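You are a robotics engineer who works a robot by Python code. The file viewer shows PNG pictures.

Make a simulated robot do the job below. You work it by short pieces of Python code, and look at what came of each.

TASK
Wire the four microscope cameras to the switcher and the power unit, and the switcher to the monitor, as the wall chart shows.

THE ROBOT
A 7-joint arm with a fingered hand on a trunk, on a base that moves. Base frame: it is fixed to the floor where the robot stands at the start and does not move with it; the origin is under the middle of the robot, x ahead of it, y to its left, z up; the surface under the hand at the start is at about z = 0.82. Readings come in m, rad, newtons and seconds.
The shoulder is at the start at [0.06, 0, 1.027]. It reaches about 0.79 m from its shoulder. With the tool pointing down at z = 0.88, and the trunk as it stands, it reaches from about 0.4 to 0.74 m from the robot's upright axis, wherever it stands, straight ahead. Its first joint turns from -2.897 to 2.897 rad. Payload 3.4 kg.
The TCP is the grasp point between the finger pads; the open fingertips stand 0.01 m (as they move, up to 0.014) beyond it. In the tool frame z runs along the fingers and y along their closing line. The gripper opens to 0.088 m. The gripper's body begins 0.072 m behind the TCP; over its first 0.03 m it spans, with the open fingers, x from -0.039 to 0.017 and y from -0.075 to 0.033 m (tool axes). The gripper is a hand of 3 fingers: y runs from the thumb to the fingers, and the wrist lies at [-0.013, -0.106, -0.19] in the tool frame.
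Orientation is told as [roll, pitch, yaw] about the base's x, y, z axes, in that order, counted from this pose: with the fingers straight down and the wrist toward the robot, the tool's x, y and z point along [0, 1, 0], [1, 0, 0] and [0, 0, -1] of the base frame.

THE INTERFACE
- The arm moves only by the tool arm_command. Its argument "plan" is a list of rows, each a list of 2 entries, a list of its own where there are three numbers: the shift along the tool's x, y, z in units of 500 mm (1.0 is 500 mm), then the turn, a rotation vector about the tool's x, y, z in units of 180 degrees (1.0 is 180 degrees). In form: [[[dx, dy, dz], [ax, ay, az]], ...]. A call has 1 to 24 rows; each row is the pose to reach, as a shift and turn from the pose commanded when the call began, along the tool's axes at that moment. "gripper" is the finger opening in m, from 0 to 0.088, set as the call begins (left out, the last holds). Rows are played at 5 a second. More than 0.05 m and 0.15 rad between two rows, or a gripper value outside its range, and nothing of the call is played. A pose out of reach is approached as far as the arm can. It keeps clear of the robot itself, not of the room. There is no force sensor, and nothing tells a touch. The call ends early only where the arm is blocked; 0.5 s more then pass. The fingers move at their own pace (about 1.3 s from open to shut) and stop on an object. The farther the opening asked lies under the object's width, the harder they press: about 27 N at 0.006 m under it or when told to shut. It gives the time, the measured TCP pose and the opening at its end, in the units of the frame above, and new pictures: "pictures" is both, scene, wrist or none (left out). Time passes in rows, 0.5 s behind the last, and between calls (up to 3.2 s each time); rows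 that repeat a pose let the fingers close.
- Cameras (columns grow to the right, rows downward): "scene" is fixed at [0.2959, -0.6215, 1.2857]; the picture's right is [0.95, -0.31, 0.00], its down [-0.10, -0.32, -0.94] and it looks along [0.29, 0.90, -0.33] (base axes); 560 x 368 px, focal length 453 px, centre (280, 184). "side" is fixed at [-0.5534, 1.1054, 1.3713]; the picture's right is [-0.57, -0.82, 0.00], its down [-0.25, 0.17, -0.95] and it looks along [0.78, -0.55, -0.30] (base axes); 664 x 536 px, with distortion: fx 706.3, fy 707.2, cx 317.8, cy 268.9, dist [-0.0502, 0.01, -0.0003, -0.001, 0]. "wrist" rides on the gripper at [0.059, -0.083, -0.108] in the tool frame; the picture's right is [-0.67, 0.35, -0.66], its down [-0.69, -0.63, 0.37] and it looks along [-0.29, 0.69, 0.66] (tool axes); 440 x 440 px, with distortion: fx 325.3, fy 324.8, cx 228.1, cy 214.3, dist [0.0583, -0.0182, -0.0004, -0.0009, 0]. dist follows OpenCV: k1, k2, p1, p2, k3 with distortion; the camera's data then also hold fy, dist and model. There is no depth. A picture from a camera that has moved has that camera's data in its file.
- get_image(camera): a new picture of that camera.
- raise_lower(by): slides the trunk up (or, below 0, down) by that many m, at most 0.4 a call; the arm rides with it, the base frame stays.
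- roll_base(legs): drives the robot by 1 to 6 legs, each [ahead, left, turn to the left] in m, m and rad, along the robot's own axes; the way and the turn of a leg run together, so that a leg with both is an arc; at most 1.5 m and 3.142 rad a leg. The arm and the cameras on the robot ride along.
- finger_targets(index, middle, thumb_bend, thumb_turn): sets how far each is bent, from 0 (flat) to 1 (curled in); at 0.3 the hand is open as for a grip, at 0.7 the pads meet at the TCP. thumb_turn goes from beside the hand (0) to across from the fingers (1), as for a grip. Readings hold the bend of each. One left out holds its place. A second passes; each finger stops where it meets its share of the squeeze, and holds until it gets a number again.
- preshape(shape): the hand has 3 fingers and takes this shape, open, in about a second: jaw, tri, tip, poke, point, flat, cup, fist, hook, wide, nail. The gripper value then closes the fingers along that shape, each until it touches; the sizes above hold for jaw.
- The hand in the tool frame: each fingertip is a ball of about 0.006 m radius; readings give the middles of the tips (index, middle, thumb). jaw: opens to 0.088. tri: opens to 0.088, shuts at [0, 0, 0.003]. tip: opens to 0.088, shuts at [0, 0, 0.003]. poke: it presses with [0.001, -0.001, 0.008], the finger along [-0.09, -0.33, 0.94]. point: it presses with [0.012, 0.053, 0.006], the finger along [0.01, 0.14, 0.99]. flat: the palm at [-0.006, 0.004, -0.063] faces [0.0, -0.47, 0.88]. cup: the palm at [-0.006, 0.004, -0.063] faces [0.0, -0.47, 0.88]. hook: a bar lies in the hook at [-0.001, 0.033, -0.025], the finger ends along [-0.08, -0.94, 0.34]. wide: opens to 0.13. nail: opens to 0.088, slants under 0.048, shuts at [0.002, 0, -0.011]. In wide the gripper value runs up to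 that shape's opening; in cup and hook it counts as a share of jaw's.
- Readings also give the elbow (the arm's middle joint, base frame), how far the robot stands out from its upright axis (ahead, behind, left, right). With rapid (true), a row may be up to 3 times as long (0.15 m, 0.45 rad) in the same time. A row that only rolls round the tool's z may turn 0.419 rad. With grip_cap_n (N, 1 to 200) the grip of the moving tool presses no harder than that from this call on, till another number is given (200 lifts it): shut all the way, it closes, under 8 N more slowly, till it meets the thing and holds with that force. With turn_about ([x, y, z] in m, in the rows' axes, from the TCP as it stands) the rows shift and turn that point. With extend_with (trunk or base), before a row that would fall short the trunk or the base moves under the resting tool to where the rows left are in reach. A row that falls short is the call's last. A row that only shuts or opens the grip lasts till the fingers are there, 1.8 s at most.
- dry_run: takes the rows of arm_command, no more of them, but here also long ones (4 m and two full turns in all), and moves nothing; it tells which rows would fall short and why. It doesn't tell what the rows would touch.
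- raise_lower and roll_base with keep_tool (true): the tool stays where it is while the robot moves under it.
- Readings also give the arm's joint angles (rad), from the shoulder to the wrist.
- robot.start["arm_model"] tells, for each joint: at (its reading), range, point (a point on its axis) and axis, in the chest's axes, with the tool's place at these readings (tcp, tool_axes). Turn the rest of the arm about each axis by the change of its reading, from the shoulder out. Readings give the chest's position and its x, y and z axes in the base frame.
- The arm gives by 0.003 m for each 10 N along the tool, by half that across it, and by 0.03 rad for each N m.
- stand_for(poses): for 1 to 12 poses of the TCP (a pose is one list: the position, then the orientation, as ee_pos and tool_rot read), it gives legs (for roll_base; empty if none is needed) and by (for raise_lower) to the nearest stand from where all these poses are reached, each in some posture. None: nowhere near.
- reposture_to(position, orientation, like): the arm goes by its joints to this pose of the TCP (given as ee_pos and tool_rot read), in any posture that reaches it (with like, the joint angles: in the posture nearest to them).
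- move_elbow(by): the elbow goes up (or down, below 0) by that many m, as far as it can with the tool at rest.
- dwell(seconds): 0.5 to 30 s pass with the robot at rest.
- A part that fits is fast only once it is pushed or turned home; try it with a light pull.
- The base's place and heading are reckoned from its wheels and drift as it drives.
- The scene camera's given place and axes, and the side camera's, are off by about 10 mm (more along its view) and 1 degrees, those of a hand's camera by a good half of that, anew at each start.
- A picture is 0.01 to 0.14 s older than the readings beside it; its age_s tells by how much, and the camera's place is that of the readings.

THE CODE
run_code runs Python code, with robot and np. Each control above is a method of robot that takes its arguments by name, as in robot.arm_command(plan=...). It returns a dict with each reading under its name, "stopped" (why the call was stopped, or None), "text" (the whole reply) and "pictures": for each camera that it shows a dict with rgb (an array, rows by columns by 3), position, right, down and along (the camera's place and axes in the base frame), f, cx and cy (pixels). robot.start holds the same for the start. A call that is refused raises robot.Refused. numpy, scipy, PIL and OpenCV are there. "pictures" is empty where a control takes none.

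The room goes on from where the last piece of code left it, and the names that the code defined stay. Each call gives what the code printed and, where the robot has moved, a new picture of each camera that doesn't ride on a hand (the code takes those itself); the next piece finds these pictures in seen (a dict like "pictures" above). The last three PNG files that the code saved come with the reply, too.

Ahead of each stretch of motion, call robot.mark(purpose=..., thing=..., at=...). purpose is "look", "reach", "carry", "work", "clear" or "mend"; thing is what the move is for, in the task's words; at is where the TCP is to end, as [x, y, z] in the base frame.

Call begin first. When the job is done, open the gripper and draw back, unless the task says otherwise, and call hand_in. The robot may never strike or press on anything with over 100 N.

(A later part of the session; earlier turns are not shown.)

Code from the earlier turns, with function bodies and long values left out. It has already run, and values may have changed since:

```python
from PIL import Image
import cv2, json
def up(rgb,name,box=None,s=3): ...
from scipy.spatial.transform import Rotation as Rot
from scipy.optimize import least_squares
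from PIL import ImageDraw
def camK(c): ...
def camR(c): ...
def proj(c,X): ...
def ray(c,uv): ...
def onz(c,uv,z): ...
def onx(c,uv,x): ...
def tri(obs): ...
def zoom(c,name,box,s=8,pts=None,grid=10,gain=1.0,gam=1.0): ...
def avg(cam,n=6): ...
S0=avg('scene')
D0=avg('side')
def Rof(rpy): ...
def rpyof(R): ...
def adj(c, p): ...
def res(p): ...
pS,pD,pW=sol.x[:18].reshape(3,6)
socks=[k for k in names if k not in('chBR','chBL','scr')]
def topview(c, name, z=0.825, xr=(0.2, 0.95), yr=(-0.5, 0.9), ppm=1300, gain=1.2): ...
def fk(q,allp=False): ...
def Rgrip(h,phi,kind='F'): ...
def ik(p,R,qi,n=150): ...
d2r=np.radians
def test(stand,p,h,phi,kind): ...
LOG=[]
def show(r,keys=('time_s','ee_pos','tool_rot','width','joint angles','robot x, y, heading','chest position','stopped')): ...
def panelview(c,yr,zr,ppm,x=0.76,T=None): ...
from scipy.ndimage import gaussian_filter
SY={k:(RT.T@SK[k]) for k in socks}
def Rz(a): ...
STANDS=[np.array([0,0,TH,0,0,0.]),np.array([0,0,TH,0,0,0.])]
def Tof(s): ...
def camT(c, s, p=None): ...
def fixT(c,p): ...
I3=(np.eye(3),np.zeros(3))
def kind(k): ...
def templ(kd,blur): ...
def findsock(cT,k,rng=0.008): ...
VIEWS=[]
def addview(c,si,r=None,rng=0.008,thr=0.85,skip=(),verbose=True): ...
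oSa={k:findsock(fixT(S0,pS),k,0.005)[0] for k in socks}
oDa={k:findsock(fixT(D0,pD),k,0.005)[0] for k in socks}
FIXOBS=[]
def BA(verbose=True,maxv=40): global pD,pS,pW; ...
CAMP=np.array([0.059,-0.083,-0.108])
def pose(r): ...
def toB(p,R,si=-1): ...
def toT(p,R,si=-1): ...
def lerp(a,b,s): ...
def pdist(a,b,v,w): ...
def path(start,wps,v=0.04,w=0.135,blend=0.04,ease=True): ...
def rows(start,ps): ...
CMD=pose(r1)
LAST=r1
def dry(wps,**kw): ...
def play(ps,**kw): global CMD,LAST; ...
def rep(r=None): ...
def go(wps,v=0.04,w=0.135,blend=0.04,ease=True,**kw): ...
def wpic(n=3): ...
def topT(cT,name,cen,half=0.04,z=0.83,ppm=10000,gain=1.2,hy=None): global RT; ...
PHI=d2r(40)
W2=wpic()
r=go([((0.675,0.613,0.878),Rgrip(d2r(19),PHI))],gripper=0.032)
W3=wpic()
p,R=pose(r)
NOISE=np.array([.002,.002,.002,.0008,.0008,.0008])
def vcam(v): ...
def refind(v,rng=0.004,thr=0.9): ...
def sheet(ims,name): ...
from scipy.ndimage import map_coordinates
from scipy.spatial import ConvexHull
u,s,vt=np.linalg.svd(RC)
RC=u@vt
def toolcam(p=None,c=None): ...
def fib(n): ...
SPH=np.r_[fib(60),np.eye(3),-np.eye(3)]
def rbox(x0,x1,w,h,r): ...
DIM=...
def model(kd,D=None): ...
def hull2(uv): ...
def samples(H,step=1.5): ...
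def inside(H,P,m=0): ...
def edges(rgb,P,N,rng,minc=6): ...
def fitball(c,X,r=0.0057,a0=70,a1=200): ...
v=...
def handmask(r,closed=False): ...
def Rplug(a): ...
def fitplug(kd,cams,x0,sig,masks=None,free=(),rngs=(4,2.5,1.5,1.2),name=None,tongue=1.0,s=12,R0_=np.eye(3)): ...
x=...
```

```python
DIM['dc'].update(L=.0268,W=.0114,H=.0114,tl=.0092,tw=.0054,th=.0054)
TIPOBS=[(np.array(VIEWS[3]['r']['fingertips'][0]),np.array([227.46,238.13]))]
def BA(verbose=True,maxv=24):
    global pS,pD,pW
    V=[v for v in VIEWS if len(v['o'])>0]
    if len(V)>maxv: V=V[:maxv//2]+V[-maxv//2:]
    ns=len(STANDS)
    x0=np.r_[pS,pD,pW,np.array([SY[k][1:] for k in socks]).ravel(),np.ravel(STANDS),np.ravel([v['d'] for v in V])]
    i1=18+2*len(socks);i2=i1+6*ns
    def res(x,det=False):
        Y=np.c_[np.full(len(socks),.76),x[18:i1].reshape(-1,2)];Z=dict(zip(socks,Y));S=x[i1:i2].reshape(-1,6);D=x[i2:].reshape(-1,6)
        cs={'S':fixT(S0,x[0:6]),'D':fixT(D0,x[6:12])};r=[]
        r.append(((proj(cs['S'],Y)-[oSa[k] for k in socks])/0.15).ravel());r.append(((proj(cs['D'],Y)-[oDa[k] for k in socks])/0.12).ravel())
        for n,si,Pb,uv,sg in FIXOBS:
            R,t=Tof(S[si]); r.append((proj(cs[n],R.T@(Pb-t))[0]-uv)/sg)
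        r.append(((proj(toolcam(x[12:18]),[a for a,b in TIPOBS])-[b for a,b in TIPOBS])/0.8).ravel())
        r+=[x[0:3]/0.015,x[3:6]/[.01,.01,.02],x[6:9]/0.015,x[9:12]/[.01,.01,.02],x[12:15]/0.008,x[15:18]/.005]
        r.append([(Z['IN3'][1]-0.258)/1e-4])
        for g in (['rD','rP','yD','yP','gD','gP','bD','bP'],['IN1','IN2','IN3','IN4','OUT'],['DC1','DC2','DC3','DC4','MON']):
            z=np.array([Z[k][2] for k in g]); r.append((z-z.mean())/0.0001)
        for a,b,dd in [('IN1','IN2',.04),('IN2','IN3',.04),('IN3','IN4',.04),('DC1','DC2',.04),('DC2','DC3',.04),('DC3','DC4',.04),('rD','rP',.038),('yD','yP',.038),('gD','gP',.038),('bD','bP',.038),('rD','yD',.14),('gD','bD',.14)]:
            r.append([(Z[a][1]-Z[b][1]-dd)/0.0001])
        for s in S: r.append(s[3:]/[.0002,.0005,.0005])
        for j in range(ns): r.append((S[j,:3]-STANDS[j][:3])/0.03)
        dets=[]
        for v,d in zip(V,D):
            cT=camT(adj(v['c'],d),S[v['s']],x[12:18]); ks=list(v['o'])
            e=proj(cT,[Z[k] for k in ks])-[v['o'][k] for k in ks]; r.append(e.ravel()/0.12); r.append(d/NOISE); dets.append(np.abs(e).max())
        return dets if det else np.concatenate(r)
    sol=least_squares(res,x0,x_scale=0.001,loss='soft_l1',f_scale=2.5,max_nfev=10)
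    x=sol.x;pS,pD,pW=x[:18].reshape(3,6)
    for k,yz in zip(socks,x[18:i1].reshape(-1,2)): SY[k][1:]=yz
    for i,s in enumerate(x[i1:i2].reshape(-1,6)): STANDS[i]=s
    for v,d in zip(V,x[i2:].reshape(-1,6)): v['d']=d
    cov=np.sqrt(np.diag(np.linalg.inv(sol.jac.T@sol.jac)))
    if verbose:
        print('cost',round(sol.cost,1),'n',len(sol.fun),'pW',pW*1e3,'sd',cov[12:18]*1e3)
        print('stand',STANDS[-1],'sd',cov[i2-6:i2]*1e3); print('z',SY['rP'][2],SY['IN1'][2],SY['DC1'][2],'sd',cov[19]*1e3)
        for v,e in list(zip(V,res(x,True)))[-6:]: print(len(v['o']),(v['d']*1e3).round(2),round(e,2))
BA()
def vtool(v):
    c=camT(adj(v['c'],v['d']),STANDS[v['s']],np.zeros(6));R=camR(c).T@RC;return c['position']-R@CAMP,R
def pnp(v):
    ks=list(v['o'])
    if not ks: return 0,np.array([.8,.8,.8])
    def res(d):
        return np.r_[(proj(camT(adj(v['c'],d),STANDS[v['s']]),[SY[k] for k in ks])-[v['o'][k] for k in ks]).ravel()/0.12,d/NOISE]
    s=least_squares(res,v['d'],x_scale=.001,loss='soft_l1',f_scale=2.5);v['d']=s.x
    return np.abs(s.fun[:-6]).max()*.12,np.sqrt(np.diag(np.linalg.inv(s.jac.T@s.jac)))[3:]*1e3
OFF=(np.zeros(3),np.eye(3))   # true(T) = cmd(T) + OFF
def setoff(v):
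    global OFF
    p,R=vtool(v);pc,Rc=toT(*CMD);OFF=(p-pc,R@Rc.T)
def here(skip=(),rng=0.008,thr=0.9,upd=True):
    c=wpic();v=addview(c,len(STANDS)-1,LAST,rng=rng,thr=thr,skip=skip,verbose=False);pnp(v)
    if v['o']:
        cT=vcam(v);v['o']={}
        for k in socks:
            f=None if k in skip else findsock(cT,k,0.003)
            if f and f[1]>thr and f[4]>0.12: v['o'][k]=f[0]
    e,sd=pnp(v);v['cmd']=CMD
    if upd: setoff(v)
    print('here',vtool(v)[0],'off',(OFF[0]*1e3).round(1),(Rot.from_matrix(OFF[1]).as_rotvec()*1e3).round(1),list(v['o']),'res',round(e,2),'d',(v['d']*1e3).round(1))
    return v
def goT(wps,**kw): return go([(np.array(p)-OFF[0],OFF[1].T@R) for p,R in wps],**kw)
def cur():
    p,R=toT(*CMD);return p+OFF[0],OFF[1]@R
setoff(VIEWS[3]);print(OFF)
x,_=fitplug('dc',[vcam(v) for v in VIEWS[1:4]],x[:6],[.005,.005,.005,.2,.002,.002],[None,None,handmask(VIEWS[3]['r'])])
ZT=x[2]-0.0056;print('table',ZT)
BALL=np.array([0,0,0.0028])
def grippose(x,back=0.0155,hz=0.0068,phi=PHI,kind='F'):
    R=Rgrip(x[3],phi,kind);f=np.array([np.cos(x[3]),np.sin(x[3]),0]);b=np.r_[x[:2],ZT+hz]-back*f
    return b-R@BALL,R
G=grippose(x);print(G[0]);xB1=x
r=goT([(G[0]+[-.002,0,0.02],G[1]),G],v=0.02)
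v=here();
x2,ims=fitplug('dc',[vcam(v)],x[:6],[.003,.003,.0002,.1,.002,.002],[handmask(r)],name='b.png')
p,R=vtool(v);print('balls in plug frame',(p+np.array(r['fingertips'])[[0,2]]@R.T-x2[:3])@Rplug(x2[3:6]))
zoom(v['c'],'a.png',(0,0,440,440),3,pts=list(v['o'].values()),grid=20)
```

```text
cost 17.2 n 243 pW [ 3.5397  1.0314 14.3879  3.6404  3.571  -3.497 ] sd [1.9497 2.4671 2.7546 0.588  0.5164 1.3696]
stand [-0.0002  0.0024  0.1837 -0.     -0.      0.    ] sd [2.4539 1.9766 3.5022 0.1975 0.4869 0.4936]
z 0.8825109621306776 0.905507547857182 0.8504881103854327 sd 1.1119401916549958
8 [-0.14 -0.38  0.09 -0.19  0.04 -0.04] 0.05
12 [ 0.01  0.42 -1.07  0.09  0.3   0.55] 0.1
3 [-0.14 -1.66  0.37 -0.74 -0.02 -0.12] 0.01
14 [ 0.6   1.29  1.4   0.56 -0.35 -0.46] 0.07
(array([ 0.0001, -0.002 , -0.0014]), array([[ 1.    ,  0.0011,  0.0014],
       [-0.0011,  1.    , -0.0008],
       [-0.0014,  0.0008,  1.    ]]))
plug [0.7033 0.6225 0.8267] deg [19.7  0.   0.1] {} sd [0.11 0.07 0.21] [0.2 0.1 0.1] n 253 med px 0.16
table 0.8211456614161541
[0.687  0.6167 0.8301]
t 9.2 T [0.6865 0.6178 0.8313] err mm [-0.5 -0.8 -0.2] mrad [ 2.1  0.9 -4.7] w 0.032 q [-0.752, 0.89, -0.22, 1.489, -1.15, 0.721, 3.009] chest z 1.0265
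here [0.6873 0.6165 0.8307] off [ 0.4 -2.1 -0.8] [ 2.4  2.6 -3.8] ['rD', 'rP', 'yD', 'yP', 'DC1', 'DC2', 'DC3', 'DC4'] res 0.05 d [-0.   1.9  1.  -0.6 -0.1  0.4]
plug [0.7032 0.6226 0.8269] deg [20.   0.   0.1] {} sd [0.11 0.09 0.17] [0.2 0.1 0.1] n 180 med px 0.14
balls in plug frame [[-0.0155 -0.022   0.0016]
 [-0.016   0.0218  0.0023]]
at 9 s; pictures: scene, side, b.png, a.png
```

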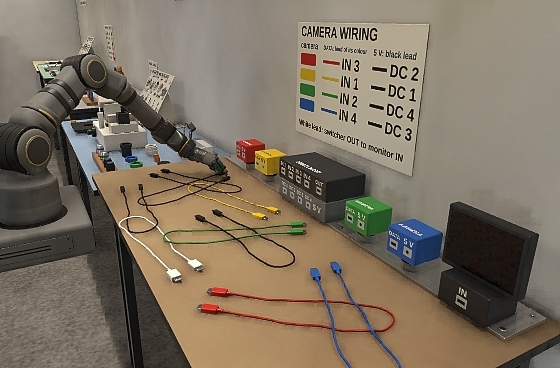

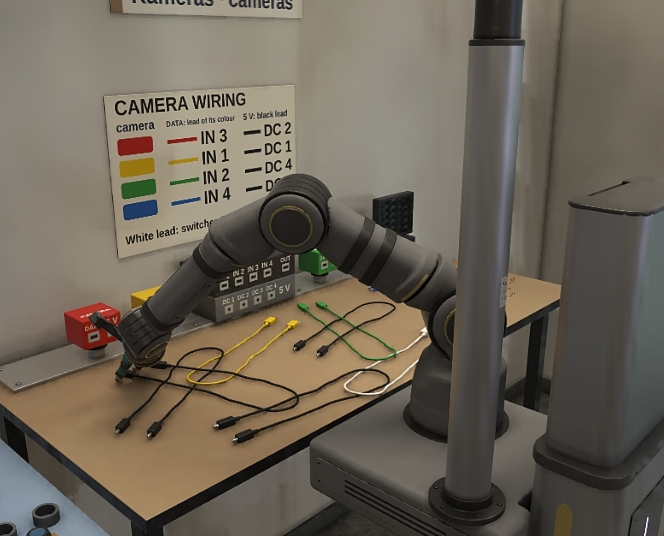

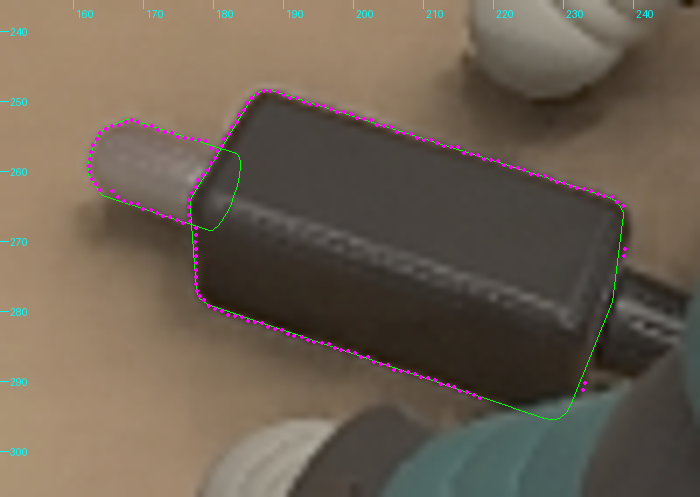

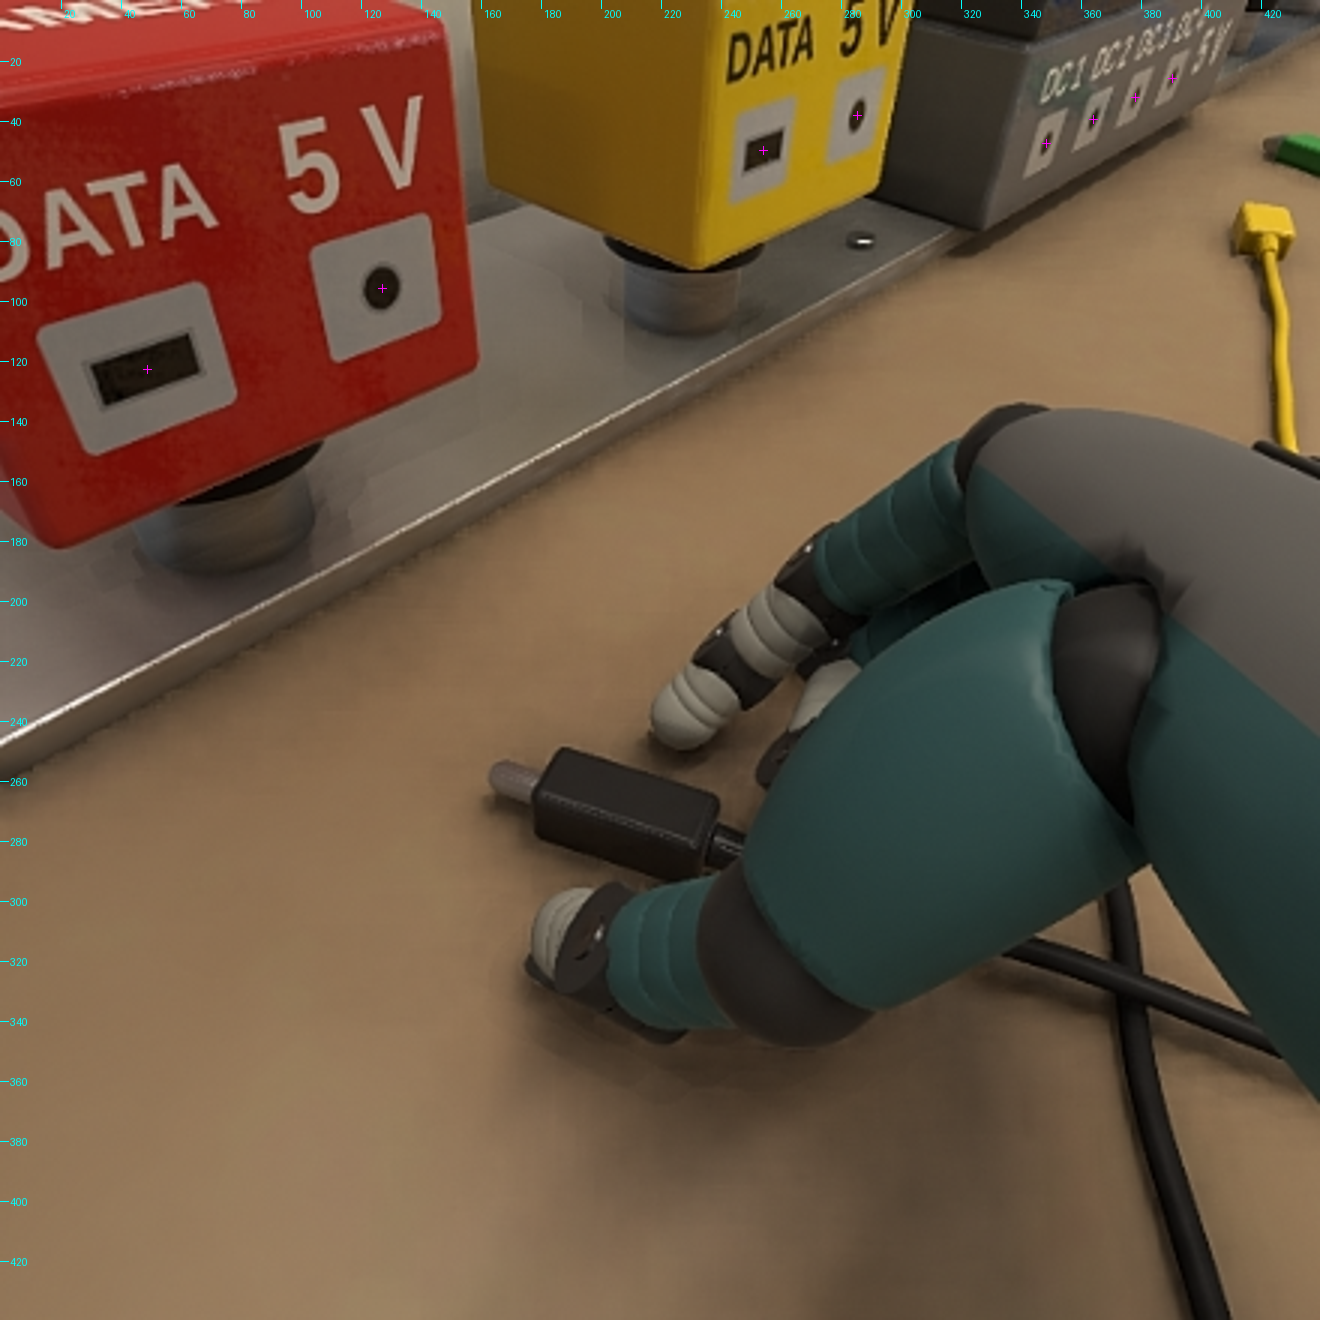

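```python
def rel(dps,**kw):
    # table-frame shifts from the commanded pose, one per row
    Rr=Tof(STANDS[-1])[0]
    r=play([(CMD[0]+Rr@np.array(d,float),CMD[1]) for d in dps],**kw);rep(r);return r
r=rel([(0,0,-0.0006)]*4,gripper=0.0)
print(r['fingertips'],r['bend'])
v=here()
def inhand(kd,v,x0,sig=(.003,.002,.003,.2,.3,.2),name='b.png',**kw):
    # plug pose in the tool frame; angles are counted from the level grip
    c=toolcam(c=v['c']);return fitplug(kd,[c],x0,sig,[handmask(v['r'],True)],name=name,R0_=RH,**kw)[0]
RH=Rgrip(0,PHI).T
x3,ims=fitplug('dc',[vcam(v)],x2[:6],[.003,.003,.001,.1,.1,.1],[handmask(r,True)],name='b.png')
p,R=vtool(v);print('balls in plug frame',(p+np.array(r['fingertips'])[[0,2]]@R.T-x3[:3])@Rplug(x3[3:6]))
zoom(v['c'],'a.png',(140,190,300,350),7,grid=20,gam=0.8)
```

```text
t 11.0 T [0.6873 0.6174 0.8306] err mm [ 0.4 -1.3 -0.3] mrad [ 1.1  0.6 -4.7] w 0.0047 q [-0.754, 0.892, -0.22, 1.491, -1.152, 0.723, 3.012] chest z 1.0265
[[0.0006, 0.0064, 0.0026], [-0.0075, -0.0027, -0.0453], [-0.0012, -0.0106, 0.0016]] [0.69, 0.97, 0.65, 1.0]
here [0.6869 0.6166 0.83  ] off [-0.1 -2.1 -0.9] [ 1.5  1.9 -4.1] ['rD', 'rP', 'yD', 'yP', 'DC1', 'DC2', 'DC3', 'DC4'] res 0.05 d [ 0.2 -0.1  0.3  0.4 -0.7  0.1]
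plug [0.7034 0.6234 0.8293] deg [ 22.8 -12.8   3.6] {} sd [0.3  0.35 0.63] [1.  1.3 4.4] n 75 med px 0.3
balls in plug frame [[-0.0159 -0.0062  0.003 ]
 [-0.0171  0.0108  0.0018]]
at 11 s; pictures: scene, side, b.png, a.png
```

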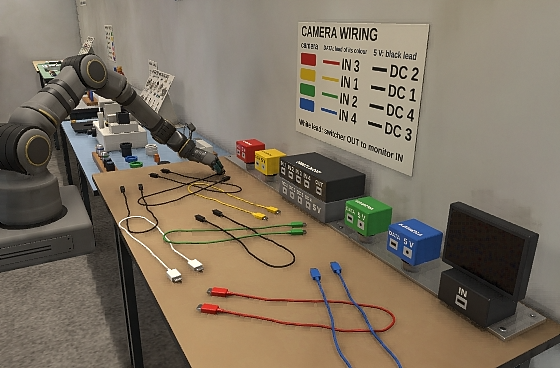

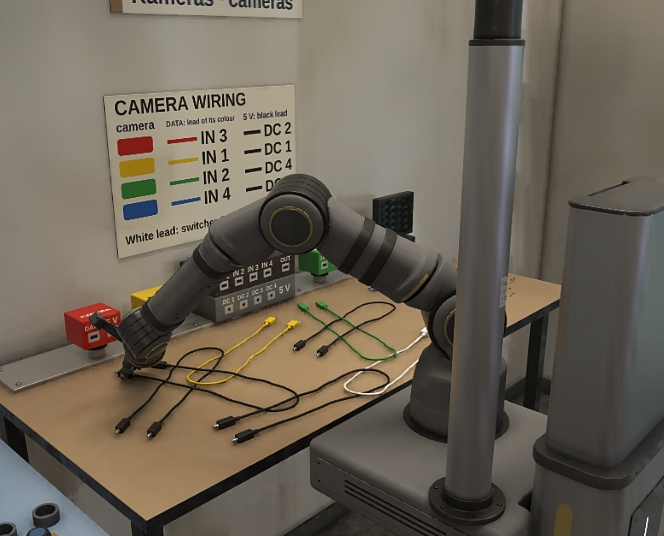

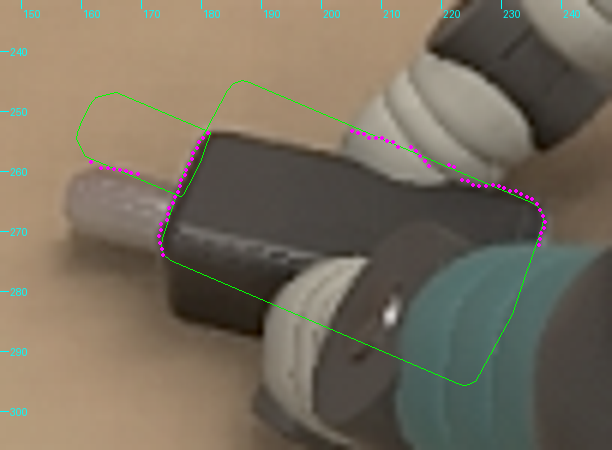

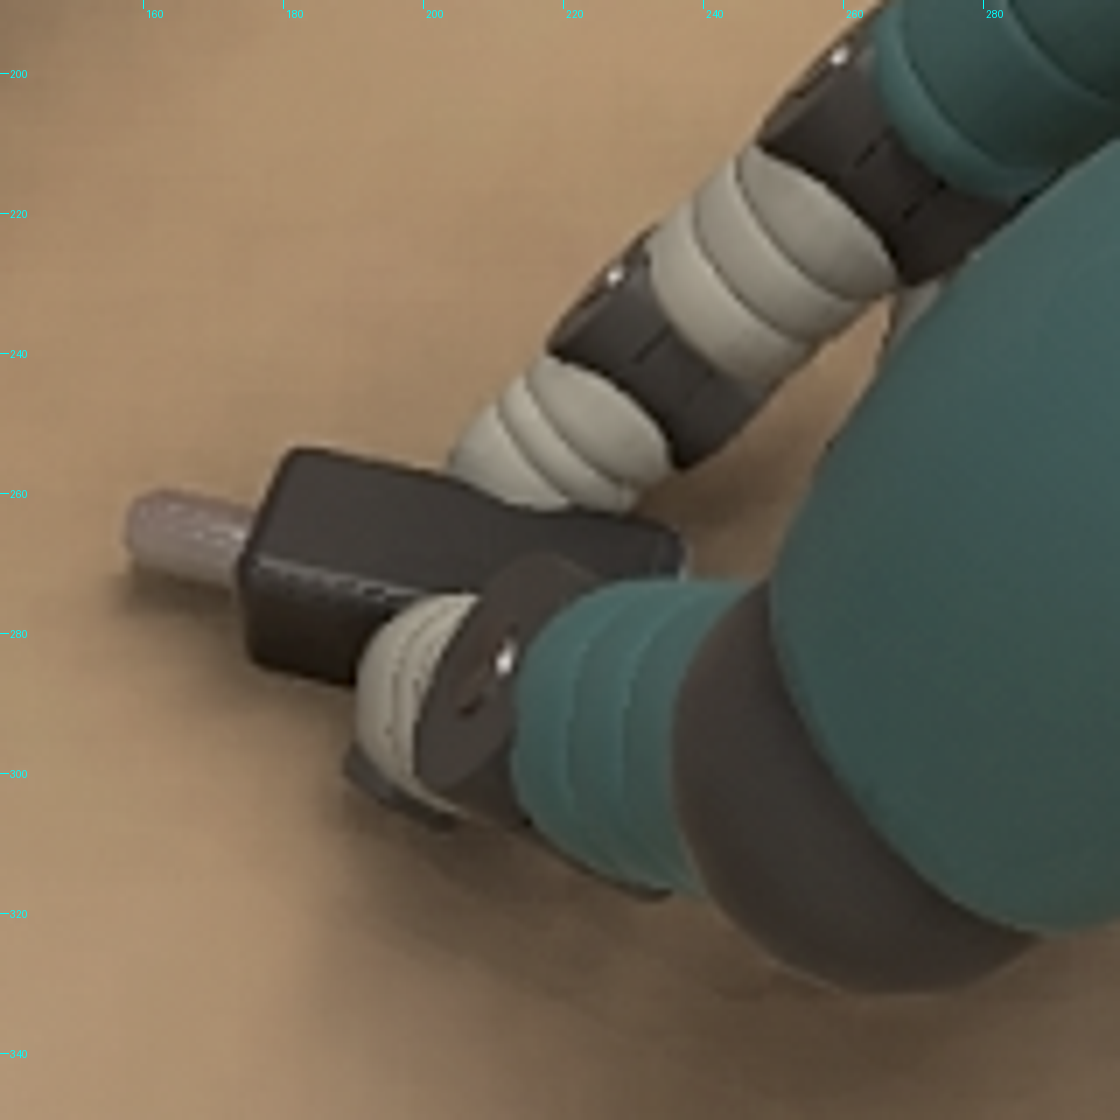

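```python
def handmask(r,closed=False):
    ct=toolcam();ft=np.array(r['fingertips']);th=proj(ct,ft[2])[0];ix=proj(ct,ft[0])[0]
    m=np.zeros((440,440),np.uint8);I=lambda p:tuple(int(round(x)) for x in p)
    cv2.circle(m,I(th+[-2,4]),19,1,-1);cv2.line(m,I(th+[12,5]),(262,305),1,50)
    cv2.fillPoly(m,[np.array([(235,290),(247,265),(262,240),(285,215),(320,195),(320,140),(440,140),(440,360),(380,295),(290,345),(260,355),(232,340)])],1)
    cv2.line(m,I(ix),(275,190),1,30 if not closed else 32);cv2.line(m,(275,190),(330,150),1,32)
    return m>0
def predhand(r,back=0.0155,dz=0.0013):
    ft=np.array(r['fingertips']);a=RH.T@(ft[2]-ft[0]);m=(ft[0]+ft[2])/2
    ang=np.array([np.arctan2(-a[0],a[1]),0,np.arctan2(a[2],a[1])])
    return np.r_[m+RH@Rplug(ang)@np.array([back,0,-dz]),ang]
xp=predhand(r);print(xp[:3],np.degrees(xp[3:]))
xh=inhand('dc',v,xp,sig=(.002,.0007,.002,.1,.15,.1),rngs=(6,4,2.5,1.5,1.2))
p,R=vtool(v);print('in table',p+R@xh[:3],np.degrees(Rot.from_matrix(R@RH@Rplug(xh[3:])).as_euler('ZYX')))
```

```text
[ 0.0107 -0.0039  0.013 ] [ 6.7819  0.     -1.3175]
plug [ 0.0114 -0.005   0.0125] deg [ 5.9  1.4 -1.8] {} sd [0.14 0.28 0.43] [0.5 0.6 1.3] n 123 med px 0.14
in table [0.701  0.6269 0.8277] [25.4014  1.4266 -1.7789]
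at 11 s; pictures: b.png
```

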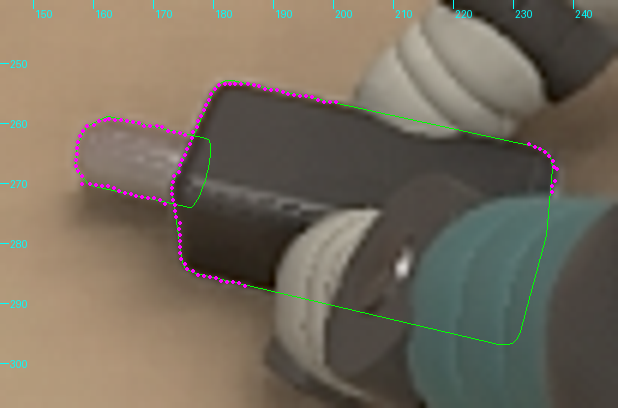

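```python
vo=VIEWS[-2]
xd,_=fitplug('dc',[vcam(vo)],np.r_[x2[:2],xB1[2],x2[3:6]],[.003,.003,.00002,.1,.002,.002],[handmask(vo['r'])],free=('L','W','H','tl','tw'))
def toolfor(xh,pos,ang=(0,0,0)):
    R=Rplug(ang)@(RH@Rplug(xh[3:6])).T;return np.array(pos)-R@xh[:3],R
def pre(k,gap,kd=None): return SY[k]-[DIM[kd or kind(k)]['tl']+gap,0,0]
T1=toolfor(xh,pre('rP',0.012));c0=cur()
wps=[(c0[0]+[-0.002,0,0.035],lerp(c0,T1,0.15)[1]),(T1[0]+[-0.02,0,0],T1[1]),T1]
def dryT(wps,**kw): dry([(np.array(p)-OFF[0],OFF[1].T@R) for p,R in wps],**kw)
dryT(wps,v=0.02,w=0.1)
robot.mark(purpose='carry',thing='black lead to red camera 5 V',at=toB(*T1)[0].tolist())
r=goT(wps,v=0.02,w=0.1);print(r['fingertips'])
v=here()
xh=inhand('dc',v,xh,sig=(.002,.0007,.002,.1,.15,.1))
zoom(v['c'],'a.png',(0,0,440,440),3,pts=list(v['o'].values()),grid=20)
```

```text
plug [0.7033 0.6226 0.8267] deg [19.9  0.1  0.1] {'L': np.float64(27.38), 'W': np.float64(11.18), 'H': np.float64(11.83), 'tl': np.float64(9.17), 'tw': np.float64(5.31)} sd [0.05 0.04 0.02] [0.2 0.1 0.1] n 177 med px 0.1
7 every row is in reach
fingertips at the last pose, as now bent (base frame): [[0.603, 0.715, 0.883], [0.565, 0.72, 0.914], [0.6, 0.732, 0.883]]
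t 13.0 T [0.7201 0.5961 0.8852] err mm [-1.5 -1.6  0. ] mrad [-2.8  1.8 -1.4] w 0.0048 q [-0.654, 1.084, -0.161, 0.916, -0.824, 1.229, 2.841] chest z 1.0265
[[0.0006, 0.0064, 0.0026], [-0.0065, -0.002, -0.0489], [-0.0002, -0.011, 0.0021]]
here [0.721  0.5953 0.8842] off [-0.7 -2.4 -1. ] [-3.9 -1.  -0.9] ['rD', 'rP', 'yD', 'yP'] res 0.06 d [-0.6  0.6  0.3  0.4 -0.1  1.2]
plug [ 0.0122 -0.0059  0.011 ] deg [ 5.   1.7 -3.9] {} sd [0.15 0.29 0.45] [0.5 0.6 1.3] n 118 med px 0.15
at 13 s; pictures: scene, side, b.png, a.png
```

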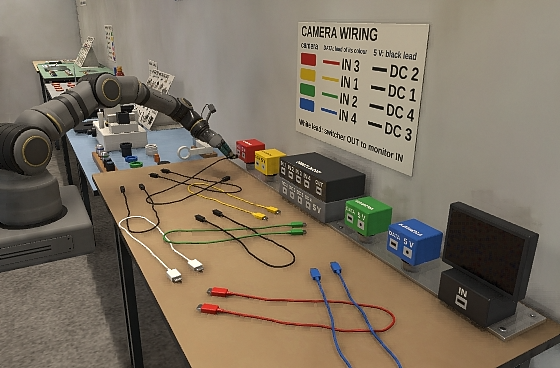

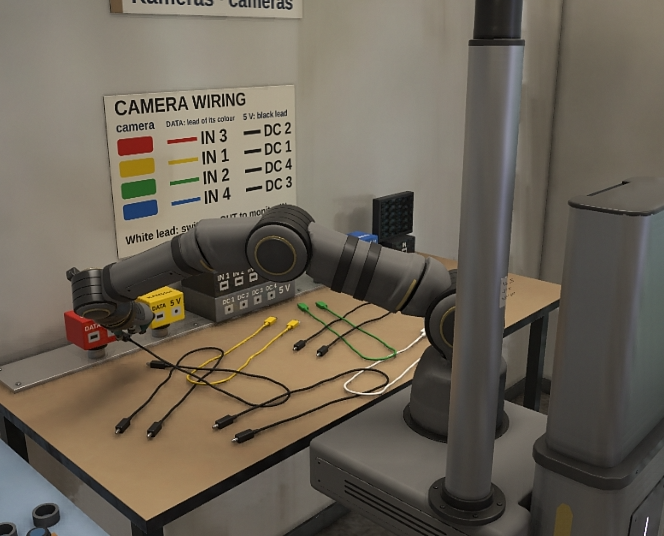

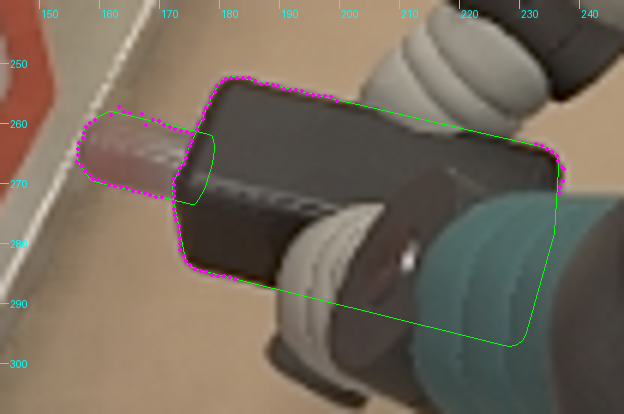

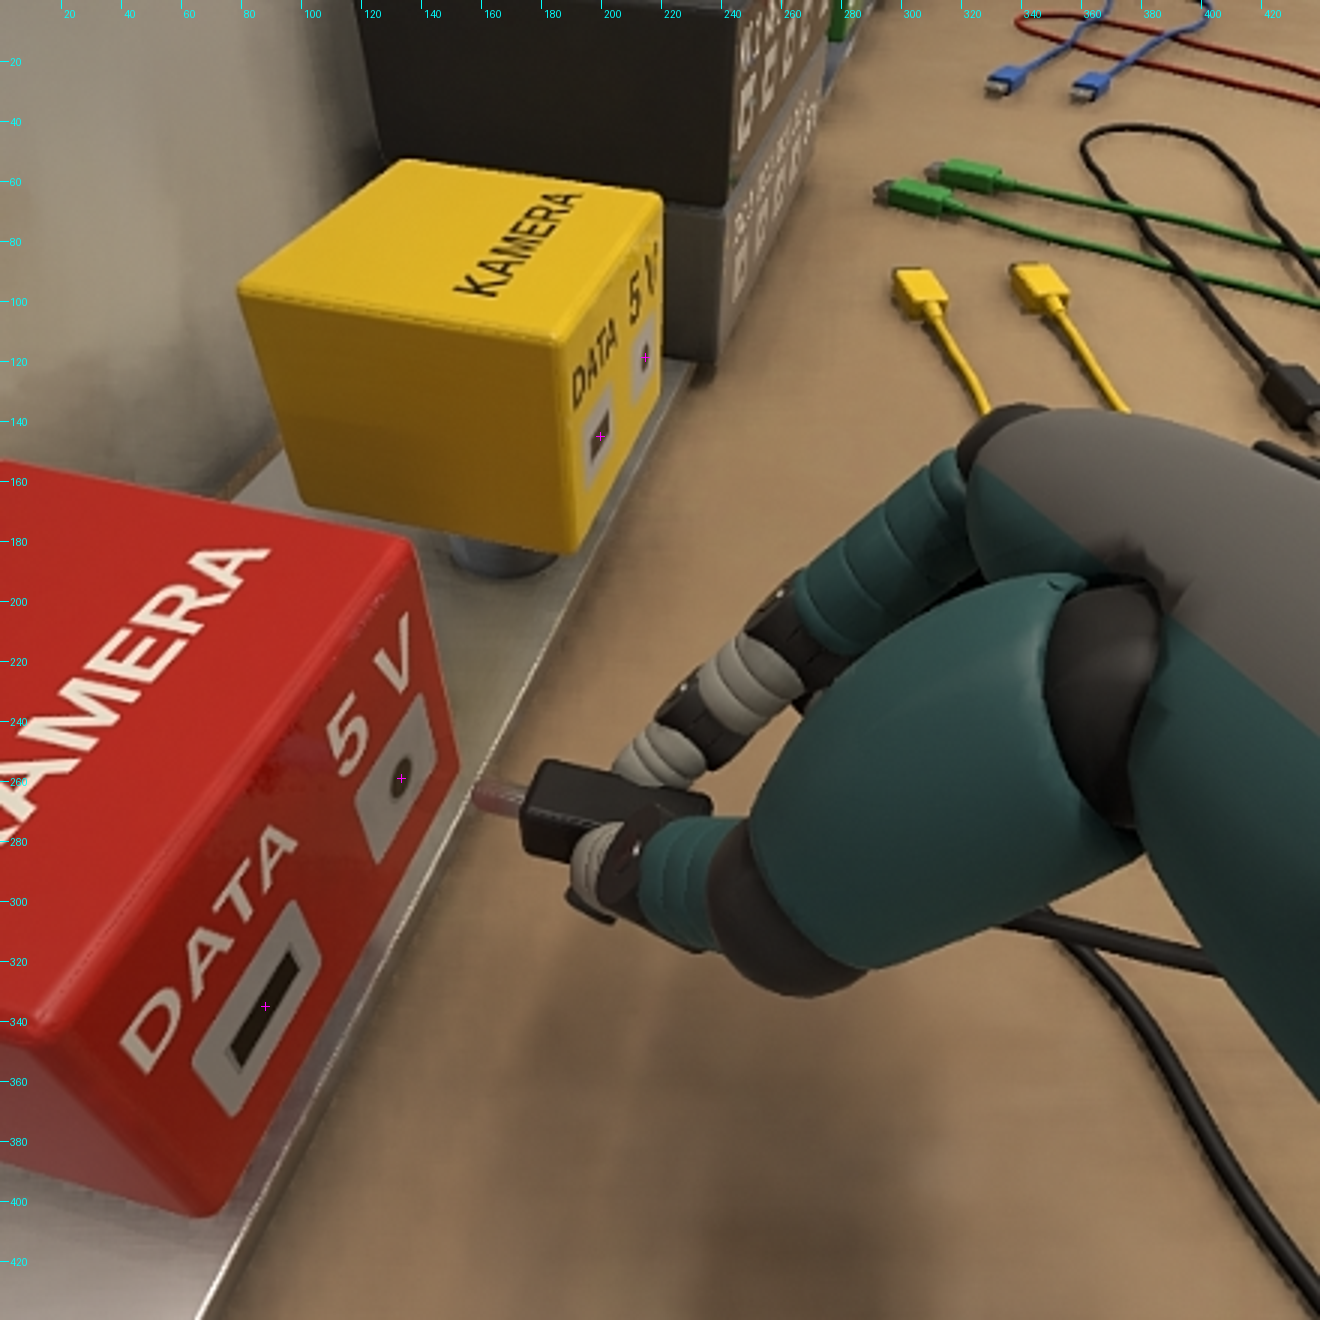

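```python
BA()
import inspect
def fitplug(kd,cams,x0,sig,masks=None,free=(),rngs=(4,2.5,1.5,1.2),name=None,tongue=1.0,s=12,R0_=np.eye(3),extra=None,xprior=None,verbose=True):
    D0_=dict(DIM[kd]);x=np.r_[x0[:6],[D0_[k] for k in free]];xp=x.copy();sg=np.r_[sig,[.001]*len(free)]
    if xprior is not None: xp[:6]=xprior
    masks=masks or [None]*len(cams);ne=0 if extra is None else len(extra(x))
    def parts(x):
        D=dict(D0_);D.update(zip(free,x[6:]));R=R0_@Rplug(x[3:6]);return [m@R.T+x[:3] for m in model(kd,D)]
    for rng in rngs:
        S=[];pp=parts(x)
        for ci,c in enumerate(cams):
            Hs=[hull2(proj(c,m)) for m in pp];R=R0_@Rplug(x[3:6]);behind=(c['position']-x[:3])@R[:,0]<0
            rel=hull2(proj(c,rbox(-D0_['L']-.012,-D0_['L']+.001,.0065,.0065,.002)@R.T+x[:3]))
            for pi in(0,1):
                P,N=samples(Hs[pi],1.0);keep=~inside(Hs[1-pi],P,1.0) if (pi==1 or not behind) else np.ones(len(P),bool)
                keep&=~inside(rel,P,1.0)
                if masks[ci] is not None: keep&=~masks[ci][np.clip(P[:,1].round().astype(int),0,439),np.clip(P[:,0].round().astype(int),0,439)]
                if keep.sum()==0 or (pi and not tongue): continue
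                P,N=P[keep],N[keep];E,ok,b=edges(c['rgb'].astype(float),P,N,rng)
                if ok.sum(): S.append((ci,pi,E[ok],N[ok],np.minimum(1,b[ok]/25)*(tongue if pi else 1)))
        def res(x):
            pp=parts(x);r=[(x-xp)/sg]+([extra(x)] if ne else [])
            for ci,pi,E,N,wt in S:
                H=hull2(proj(cams[ci],pp[pi]));Ed=np.roll(H,-1,0)-H;l=np.linalg.norm(Ed,axis=1);n=np.c_[Ed[:,1],-Ed[:,0]]/l[:,None]
                r.append(((E[:,None]-H[None])*n[None]).sum(2).max(1)*wt/0.5)
            return np.concatenate(r)
        def loss(z):
            n=len(x)+ne;rho=np.array([np.log1p(z),1/(1+z),-1/(1+z)**2]) if rng<2 else np.array([2*(np.sqrt(1+z)-1),(1+z)**-.5,-.5*(1+z)**-1.5])
            rho[0,:n]=z[:n];rho[1,:n]=1;rho[2,:n]=0;return rho
        sol=least_squares(res,x,x_scale=np.r_[[.001]*3,[.03]*3,[.001]*len(free)],loss=loss,max_nfev=15);x=sol.x
    sd=np.sqrt(np.diag(np.linalg.pinv(sol.jac.T@sol.jac)))
    if verbose: print('plug',x[:3],'deg',np.degrees(x[3:6]).round(1),{k:round(float(a)*1e3,2) for k,a in zip(free,x[6:])},'sd',(sd[:3]*1e3).round(2),np.degrees(sd[3:6]).round(1),'n',len(sol.fun),'med px',round(np.median(abs(sol.fun))*.5,2))
    ims=[];pp=parts(x)
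    for ci,c in enumerate(cams):
        uv=proj(c,np.concatenate(pp));b=np.r_[uv.min(0)-14,uv.max(0)+14].astype(int);sc=min(s*2,600//max(b[2]-b[0],b[3]-b[1]))
        im=zoom(c,None,tuple(b),sc,gam=0.7);d=ImageDraw.Draw(im)
        for m in pp:
            H=(hull2(proj(c,m))-b[:2]+.5)*sc;d.polygon([tuple(h) for h in H],outline=(0,255,0))
        for cj,pi,E,N,wt in S:
            if cj==ci:
                for e in (E-b[:2]+.5)*sc: d.ellipse([e[0]-1,e[1]-1,e[0]+1,e[1]+1],fill=(255,0,255))
        ims.append(im)
    if name: sheet(ims,name)
    return x,ims
x,_=fitplug('dc',[vcam(v) for v in VIEWS[1:5]],xB1,[.005,.005,.005,.2,.002,.002],[None,None,handmask(VIEWS[3]['r']),handmask(VIEWS[4]['r'])],free=('L','W','H','tl','tw'))
ZC={'dc':x[2]}
vc=VIEWS[5]
xt,_=fitplug('dc',[vcam(vc)],[.701,.6269,x[2],d2r(25),0,0],[.003,.003,.00002,.1,.002,.01],[handmask(vc['r'],True)],free=('L','W','H','tl','tw'),name='a.png')
def tohand(v,x):
    p,R=vtool(v);return np.r_[R.T@(x[:3]-p),Rot.from_matrix(RH.T@R.T@Rplug(x[3:6])).as_euler('ZYX')]
xh0=tohand(vc,xt);print(xh0[:3],np.degrees(xh0[3:]))
ft=np.array(vc['r']['fingertips'])[[0,2]];print((ft-xh0[:3])@(RH@Rplug(xh0[3:])))
S1=avg('scene',3)
p,R=vtool(VIEWS[6]);zoom(S1,'b.png',(205,135,260,175),22,pts=proj(fixT(S0,pS),[p+R@xh0[:3],p+R@(xh0[:3]+RH@Rplug(xh0[3:])@[.009,0,0])]))
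```

```text
cost 19.9 n 301 pW [ 3.5622  0.9375 13.9628  3.6138  3.567  -3.0542] sd [1.3983 2.1659 2.2811 0.5578 0.4568 1.2312]
stand [ 0.0006  0.002   0.1846 -0.     -0.0001  0.    ] sd [2.0297 1.7838 2.9173 0.1972 0.4849 0.4919]
z 0.8823086887903435 0.9053053137821165 0.8502781734679953 sd 1.0229523254675843
12 [ 0.48  0.15 -1.35  0.11  0.28  0.49] 0.1
3 [-0.11 -2.01  0.18 -0.88  0.01 -0.31] 0.02
14 [ 0.59  0.78  1.08  0.48 -0.2  -0.76] 0.07
8 [ 0.01  1.33  0.73 -0.67  0.08  0.14] 0.04
8 [ 0.22 -0.68  0.06  0.34 -0.54 -0.23] 0.04
4 [-0.6   0.2  -0.1   0.28  0.12  0.8 ] 0.04
plug [0.7034 0.6225 0.8264] deg [19.8  0.   0.1] {'L': 27.37, 'W': 11.55, 'H': 11.43, 'tl': 9.19, 'tw': 5.29} sd [0.08 0.06 0.12] [0.2 0.1 0.1] n 425 med px 0.13
plug [0.7017 0.6264 0.8264] deg [26.2  0.  -0.1] {'L': 27.27, 'W': 11.07, 'H': 11.87, 'tl': 9.15, 'tw': 5.33} sd [0.06 0.04 0.02] [0.4 0.1 0.6] n 126 med px 0.12
[ 0.011 -0.004  0.014] [ 6.7132  0.0182 -0.1627]
[[-0.0164 -0.0086  0.002 ]
 [-0.0164  0.0085  0.0017]]
0.8238434912008281
at 13 s; pictures: a.png, b.png
```

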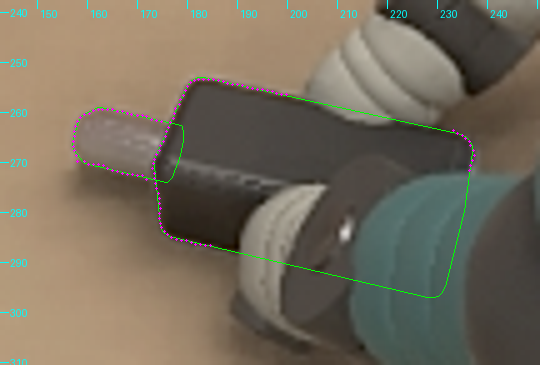

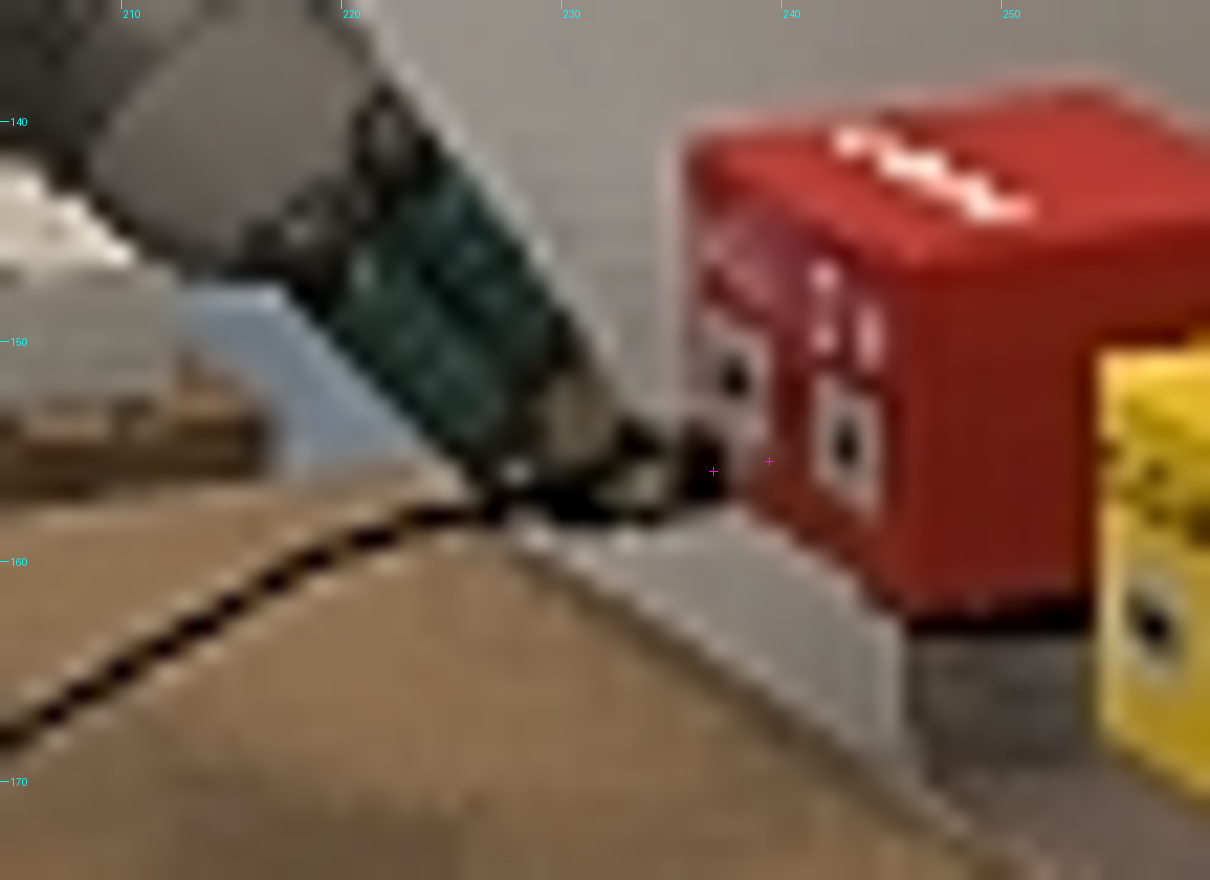

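```python
DIM['dc'].update(L=.0273,W=.0113,H=.0116,tl=.0092,tw=.0053,th=.0053)
ZT=ZC['dc']-0.0057
def inhand(kd,v,x0,xprior=None,sig=(.002,.002,.002,.03,.05,.04),name='b.png',rngs=(4,2.5,1.5,1.2),**kw):
    c=toolcam(c=v['c']);ft=np.array(v['r']['fingertips']);m=(ft[0]+ft[2])/2
    ex=lambda x:np.array([((m-x[:3])@(RH@Rplug(x[3:6])))[1]/0.00008])
    x=fitplug(kd,[c],x0,sig,[handmask(v['r'],True)],name=name,R0_=RH,extra=ex,xprior=xprior,rngs=rngs,**kw)[0]
    print(' balls in plug',((ft[[0,2]]-x[:3])@(RH@Rplug(x[3:6]))*1e3).round(1).tolist());return x
def plugT(v,xh):
    p,R=vtool(v);return p+R@xh[:3],R@RH@Rplug(xh[3:6])
def aimerr(v,xh,k):
    p,R=plugT(v,xh);tip=p+R[:,0]*DIM[kind(k)]['tl'];e=tip-SY[k]
    print(' tip - socket mm',(e*1e3).round(2),'plug deg',np.degrees(Rot.from_matrix(R).as_euler('ZYX')).round(1));return e
v=VIEWS[6];setoff(v)
xh=inhand('dc',v,xh0);aimerr(v,xh,'rP')
robot.mark(purpose='work',thing='push black plug into red camera 5 V',at=toB(*toolfor(xh,SY['rP']))[0].tolist())
r=goT([toolfor(xh,pre('rP',0.002))],v=0.005)
v=here(thr=0.93);xh=inhand('dc',v,xh,xh0);aimerr(v,xh,'rP')
zoom(v['c'],'a.png',(120,210,260,320),9,pts=list(v['o'].values()),grid=20,gam=0.8)
```

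```text
plug [ 0.0114 -0.0041  0.0138] deg [ 6.3  0.4 -0.4] {} sd [0.09 0.13 0.19] [0.5 0.6 1.3] n 116 med px 0.12
 balls in plug [[-16.6, -8.7, 1.5], [-15.6, 8.7, 1.5]]
 tip - socket mm [-11.9   -0.86  -0.51] plug deg [ 0.6 -1.2  1.1]
t 14.7 T [0.7308 0.5969 0.8862] err mm [-0.6 -1.8 -0.1] mrad [ 3.4 -1.  -2.1] w 0.0042 q [-0.63, 1.173, -0.15, 0.747, -0.805, 1.3, 2.761] chest z 1.0265
here [0.7311 0.5966 0.8856] off [-0.3 -2.1 -0.7] [ 1.9 -0.4 -0.3] ['rD', 'yD', 'yP'] res 0.09 d [ 0.2  1.1 -0.4  1.1  0.7  0.1]
plug [ 0.0103 -0.0027  0.0176] deg [ 6.8 -0.2  0.8] {} sd [0.17 0.29 0.46] [0.8 1.1 2.1] n 52 med px 0.15
 balls in plug [[-17.2, -7.9, 4.5], [-12.6, 7.9, 11.3]]
 tip - socket mm [-0.33 -1.48 -3.34] plug deg [ 0.5 -0.5  1.6]
at 15 s; pictures: scene, side, b.png, a.png
```

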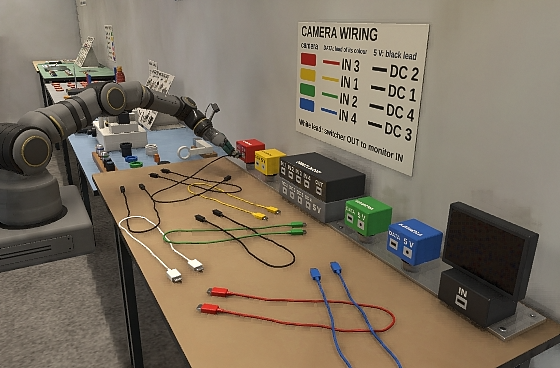

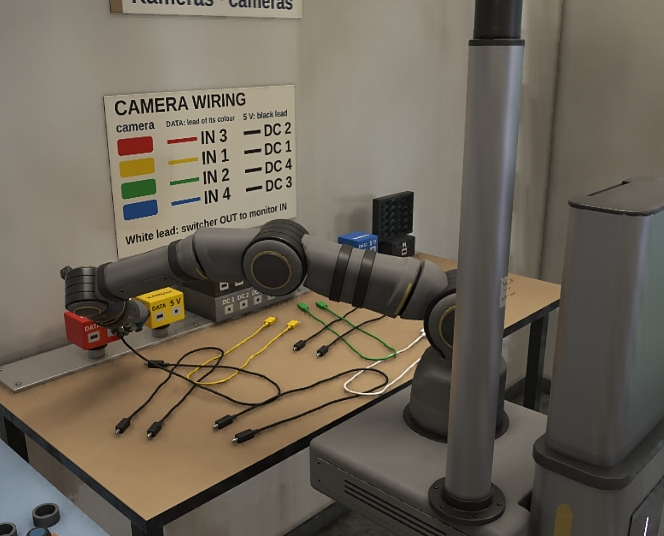

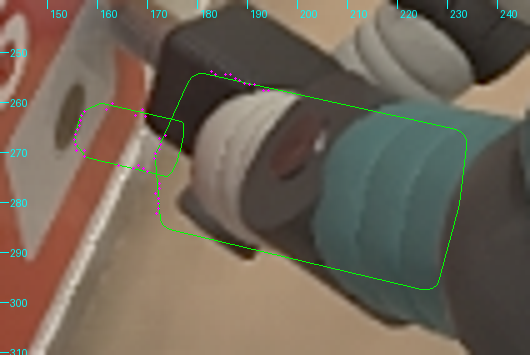

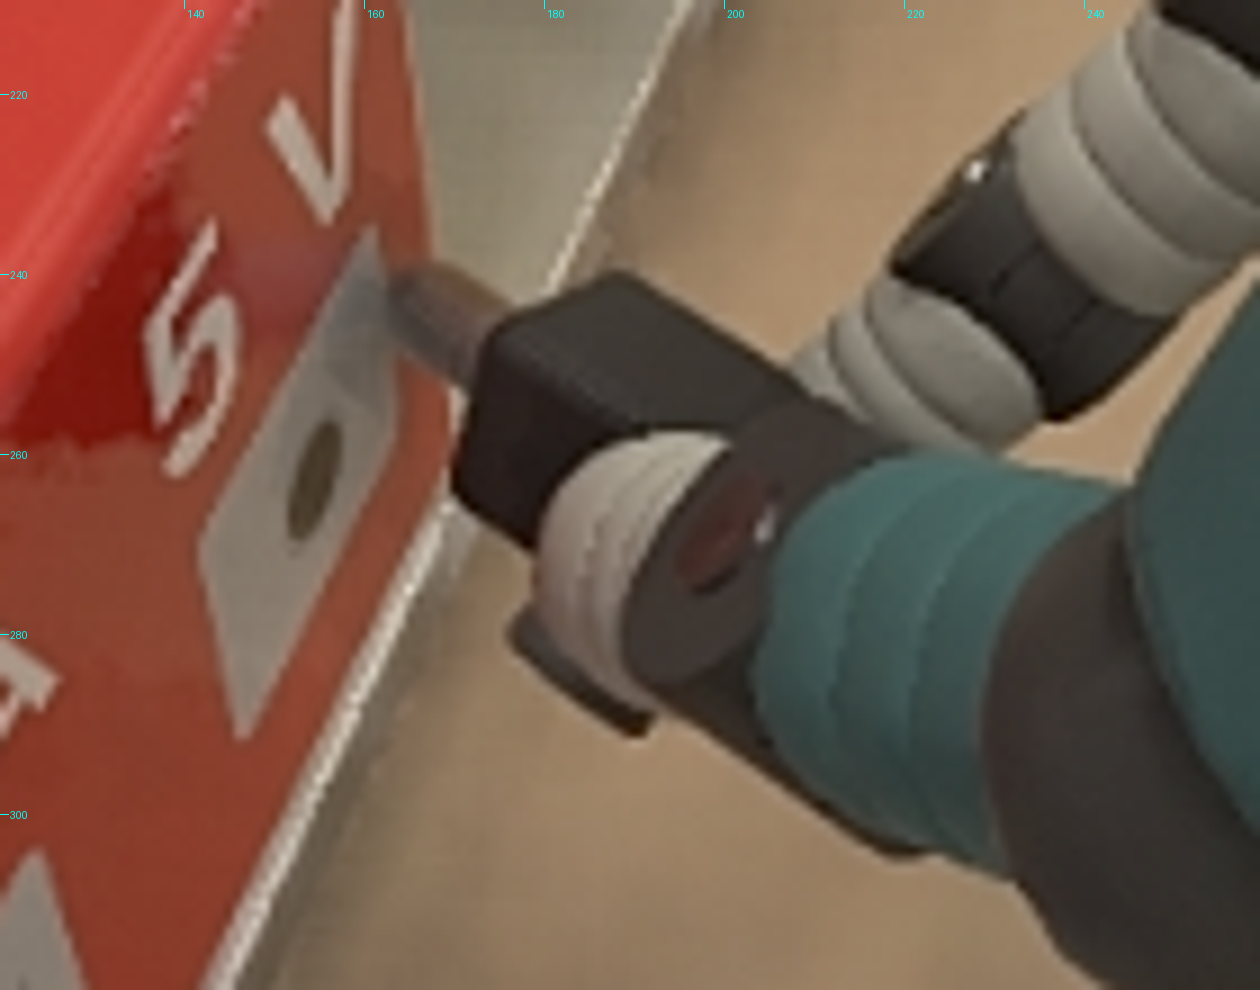

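```python
for c,r in LOG[-4:]: print(r['time_s'],r['width'],r['bend'],r['fingertips'])
print(LAST['text'])
g=robot.get_image(camera='wrist');print({k:v for k,v in g.items() if k!='pictures'})
zoom(g['pictures']['wrist'],'a.png',(100,120,400,380),5,grid=20,gam=0.8)
```

```text
9.2 0.032 [0.55, 0.93, 0.56, 1.0] [[-0.0001, 0.0217, 0.0028], [-0.0076, -0.0028, -0.0403], [-0.0003, -0.0221, 0.0017]]
11.0 0.0047 [0.69, 0.97, 0.65, 1.0] [[0.0006, 0.0064, 0.0026], [-0.0075, -0.0027, -0.0453], [-0.0012, -0.0106, 0.0016]]
13.0 0.0048 [0.69, 1.0, 0.65, 1.0] [[0.0006, 0.0064, 0.0026], [-0.0065, -0.002, -0.0489], [-0.0002, -0.011, 0.0021]]
14.7 0.0042 [0.67, 1.0, 0.66, 0.97] [[0.0007, 0.0073, 0.0039], [-0.0065, -0.002, -0.0489], [0.0073, -0.0089, 0.0002]]
time_s: 14.7
ee_pos: [0.6094, 0.7229, 0.8862]
tool_rot: [0.703, 0.015, -1.498]
width: 0.0042
shape: tip
bend: [0.67, 1.0, 0.66, 0.97]
fingertips: [[0.0007, 0.0073, 0.0039], [-0.0065, -0.002, -0.0489], [0.0073, -0.0089, 0.0002]]
joint angles: [-0.63, 1.173, -0.15, 0.747, -0.805, 1.3, 2.761]
elbow: [0.2455, 0.6151, 1.0972]
joints allow a turn about the tool's z of: [0.175, -1.92]
trunk travel left (down, up): [-0.5, 0.09]
robot x, y, heading: [0.0058, 0.4241, 0.185]
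stands out: [0.667, 0.245, 0.362, 0.261]
chest position: [0.0061, 0.4238, 1.0265]
chest axes: [[0.9829, 0.1842, -0.0001], [-0.1842, 0.9829, -0.0011], [-0.0002, 0.0011, 1.0]]
{'stopped': None, 'text': 'taken', 'taken': ''}
at 15 s; pictures: a.png
```

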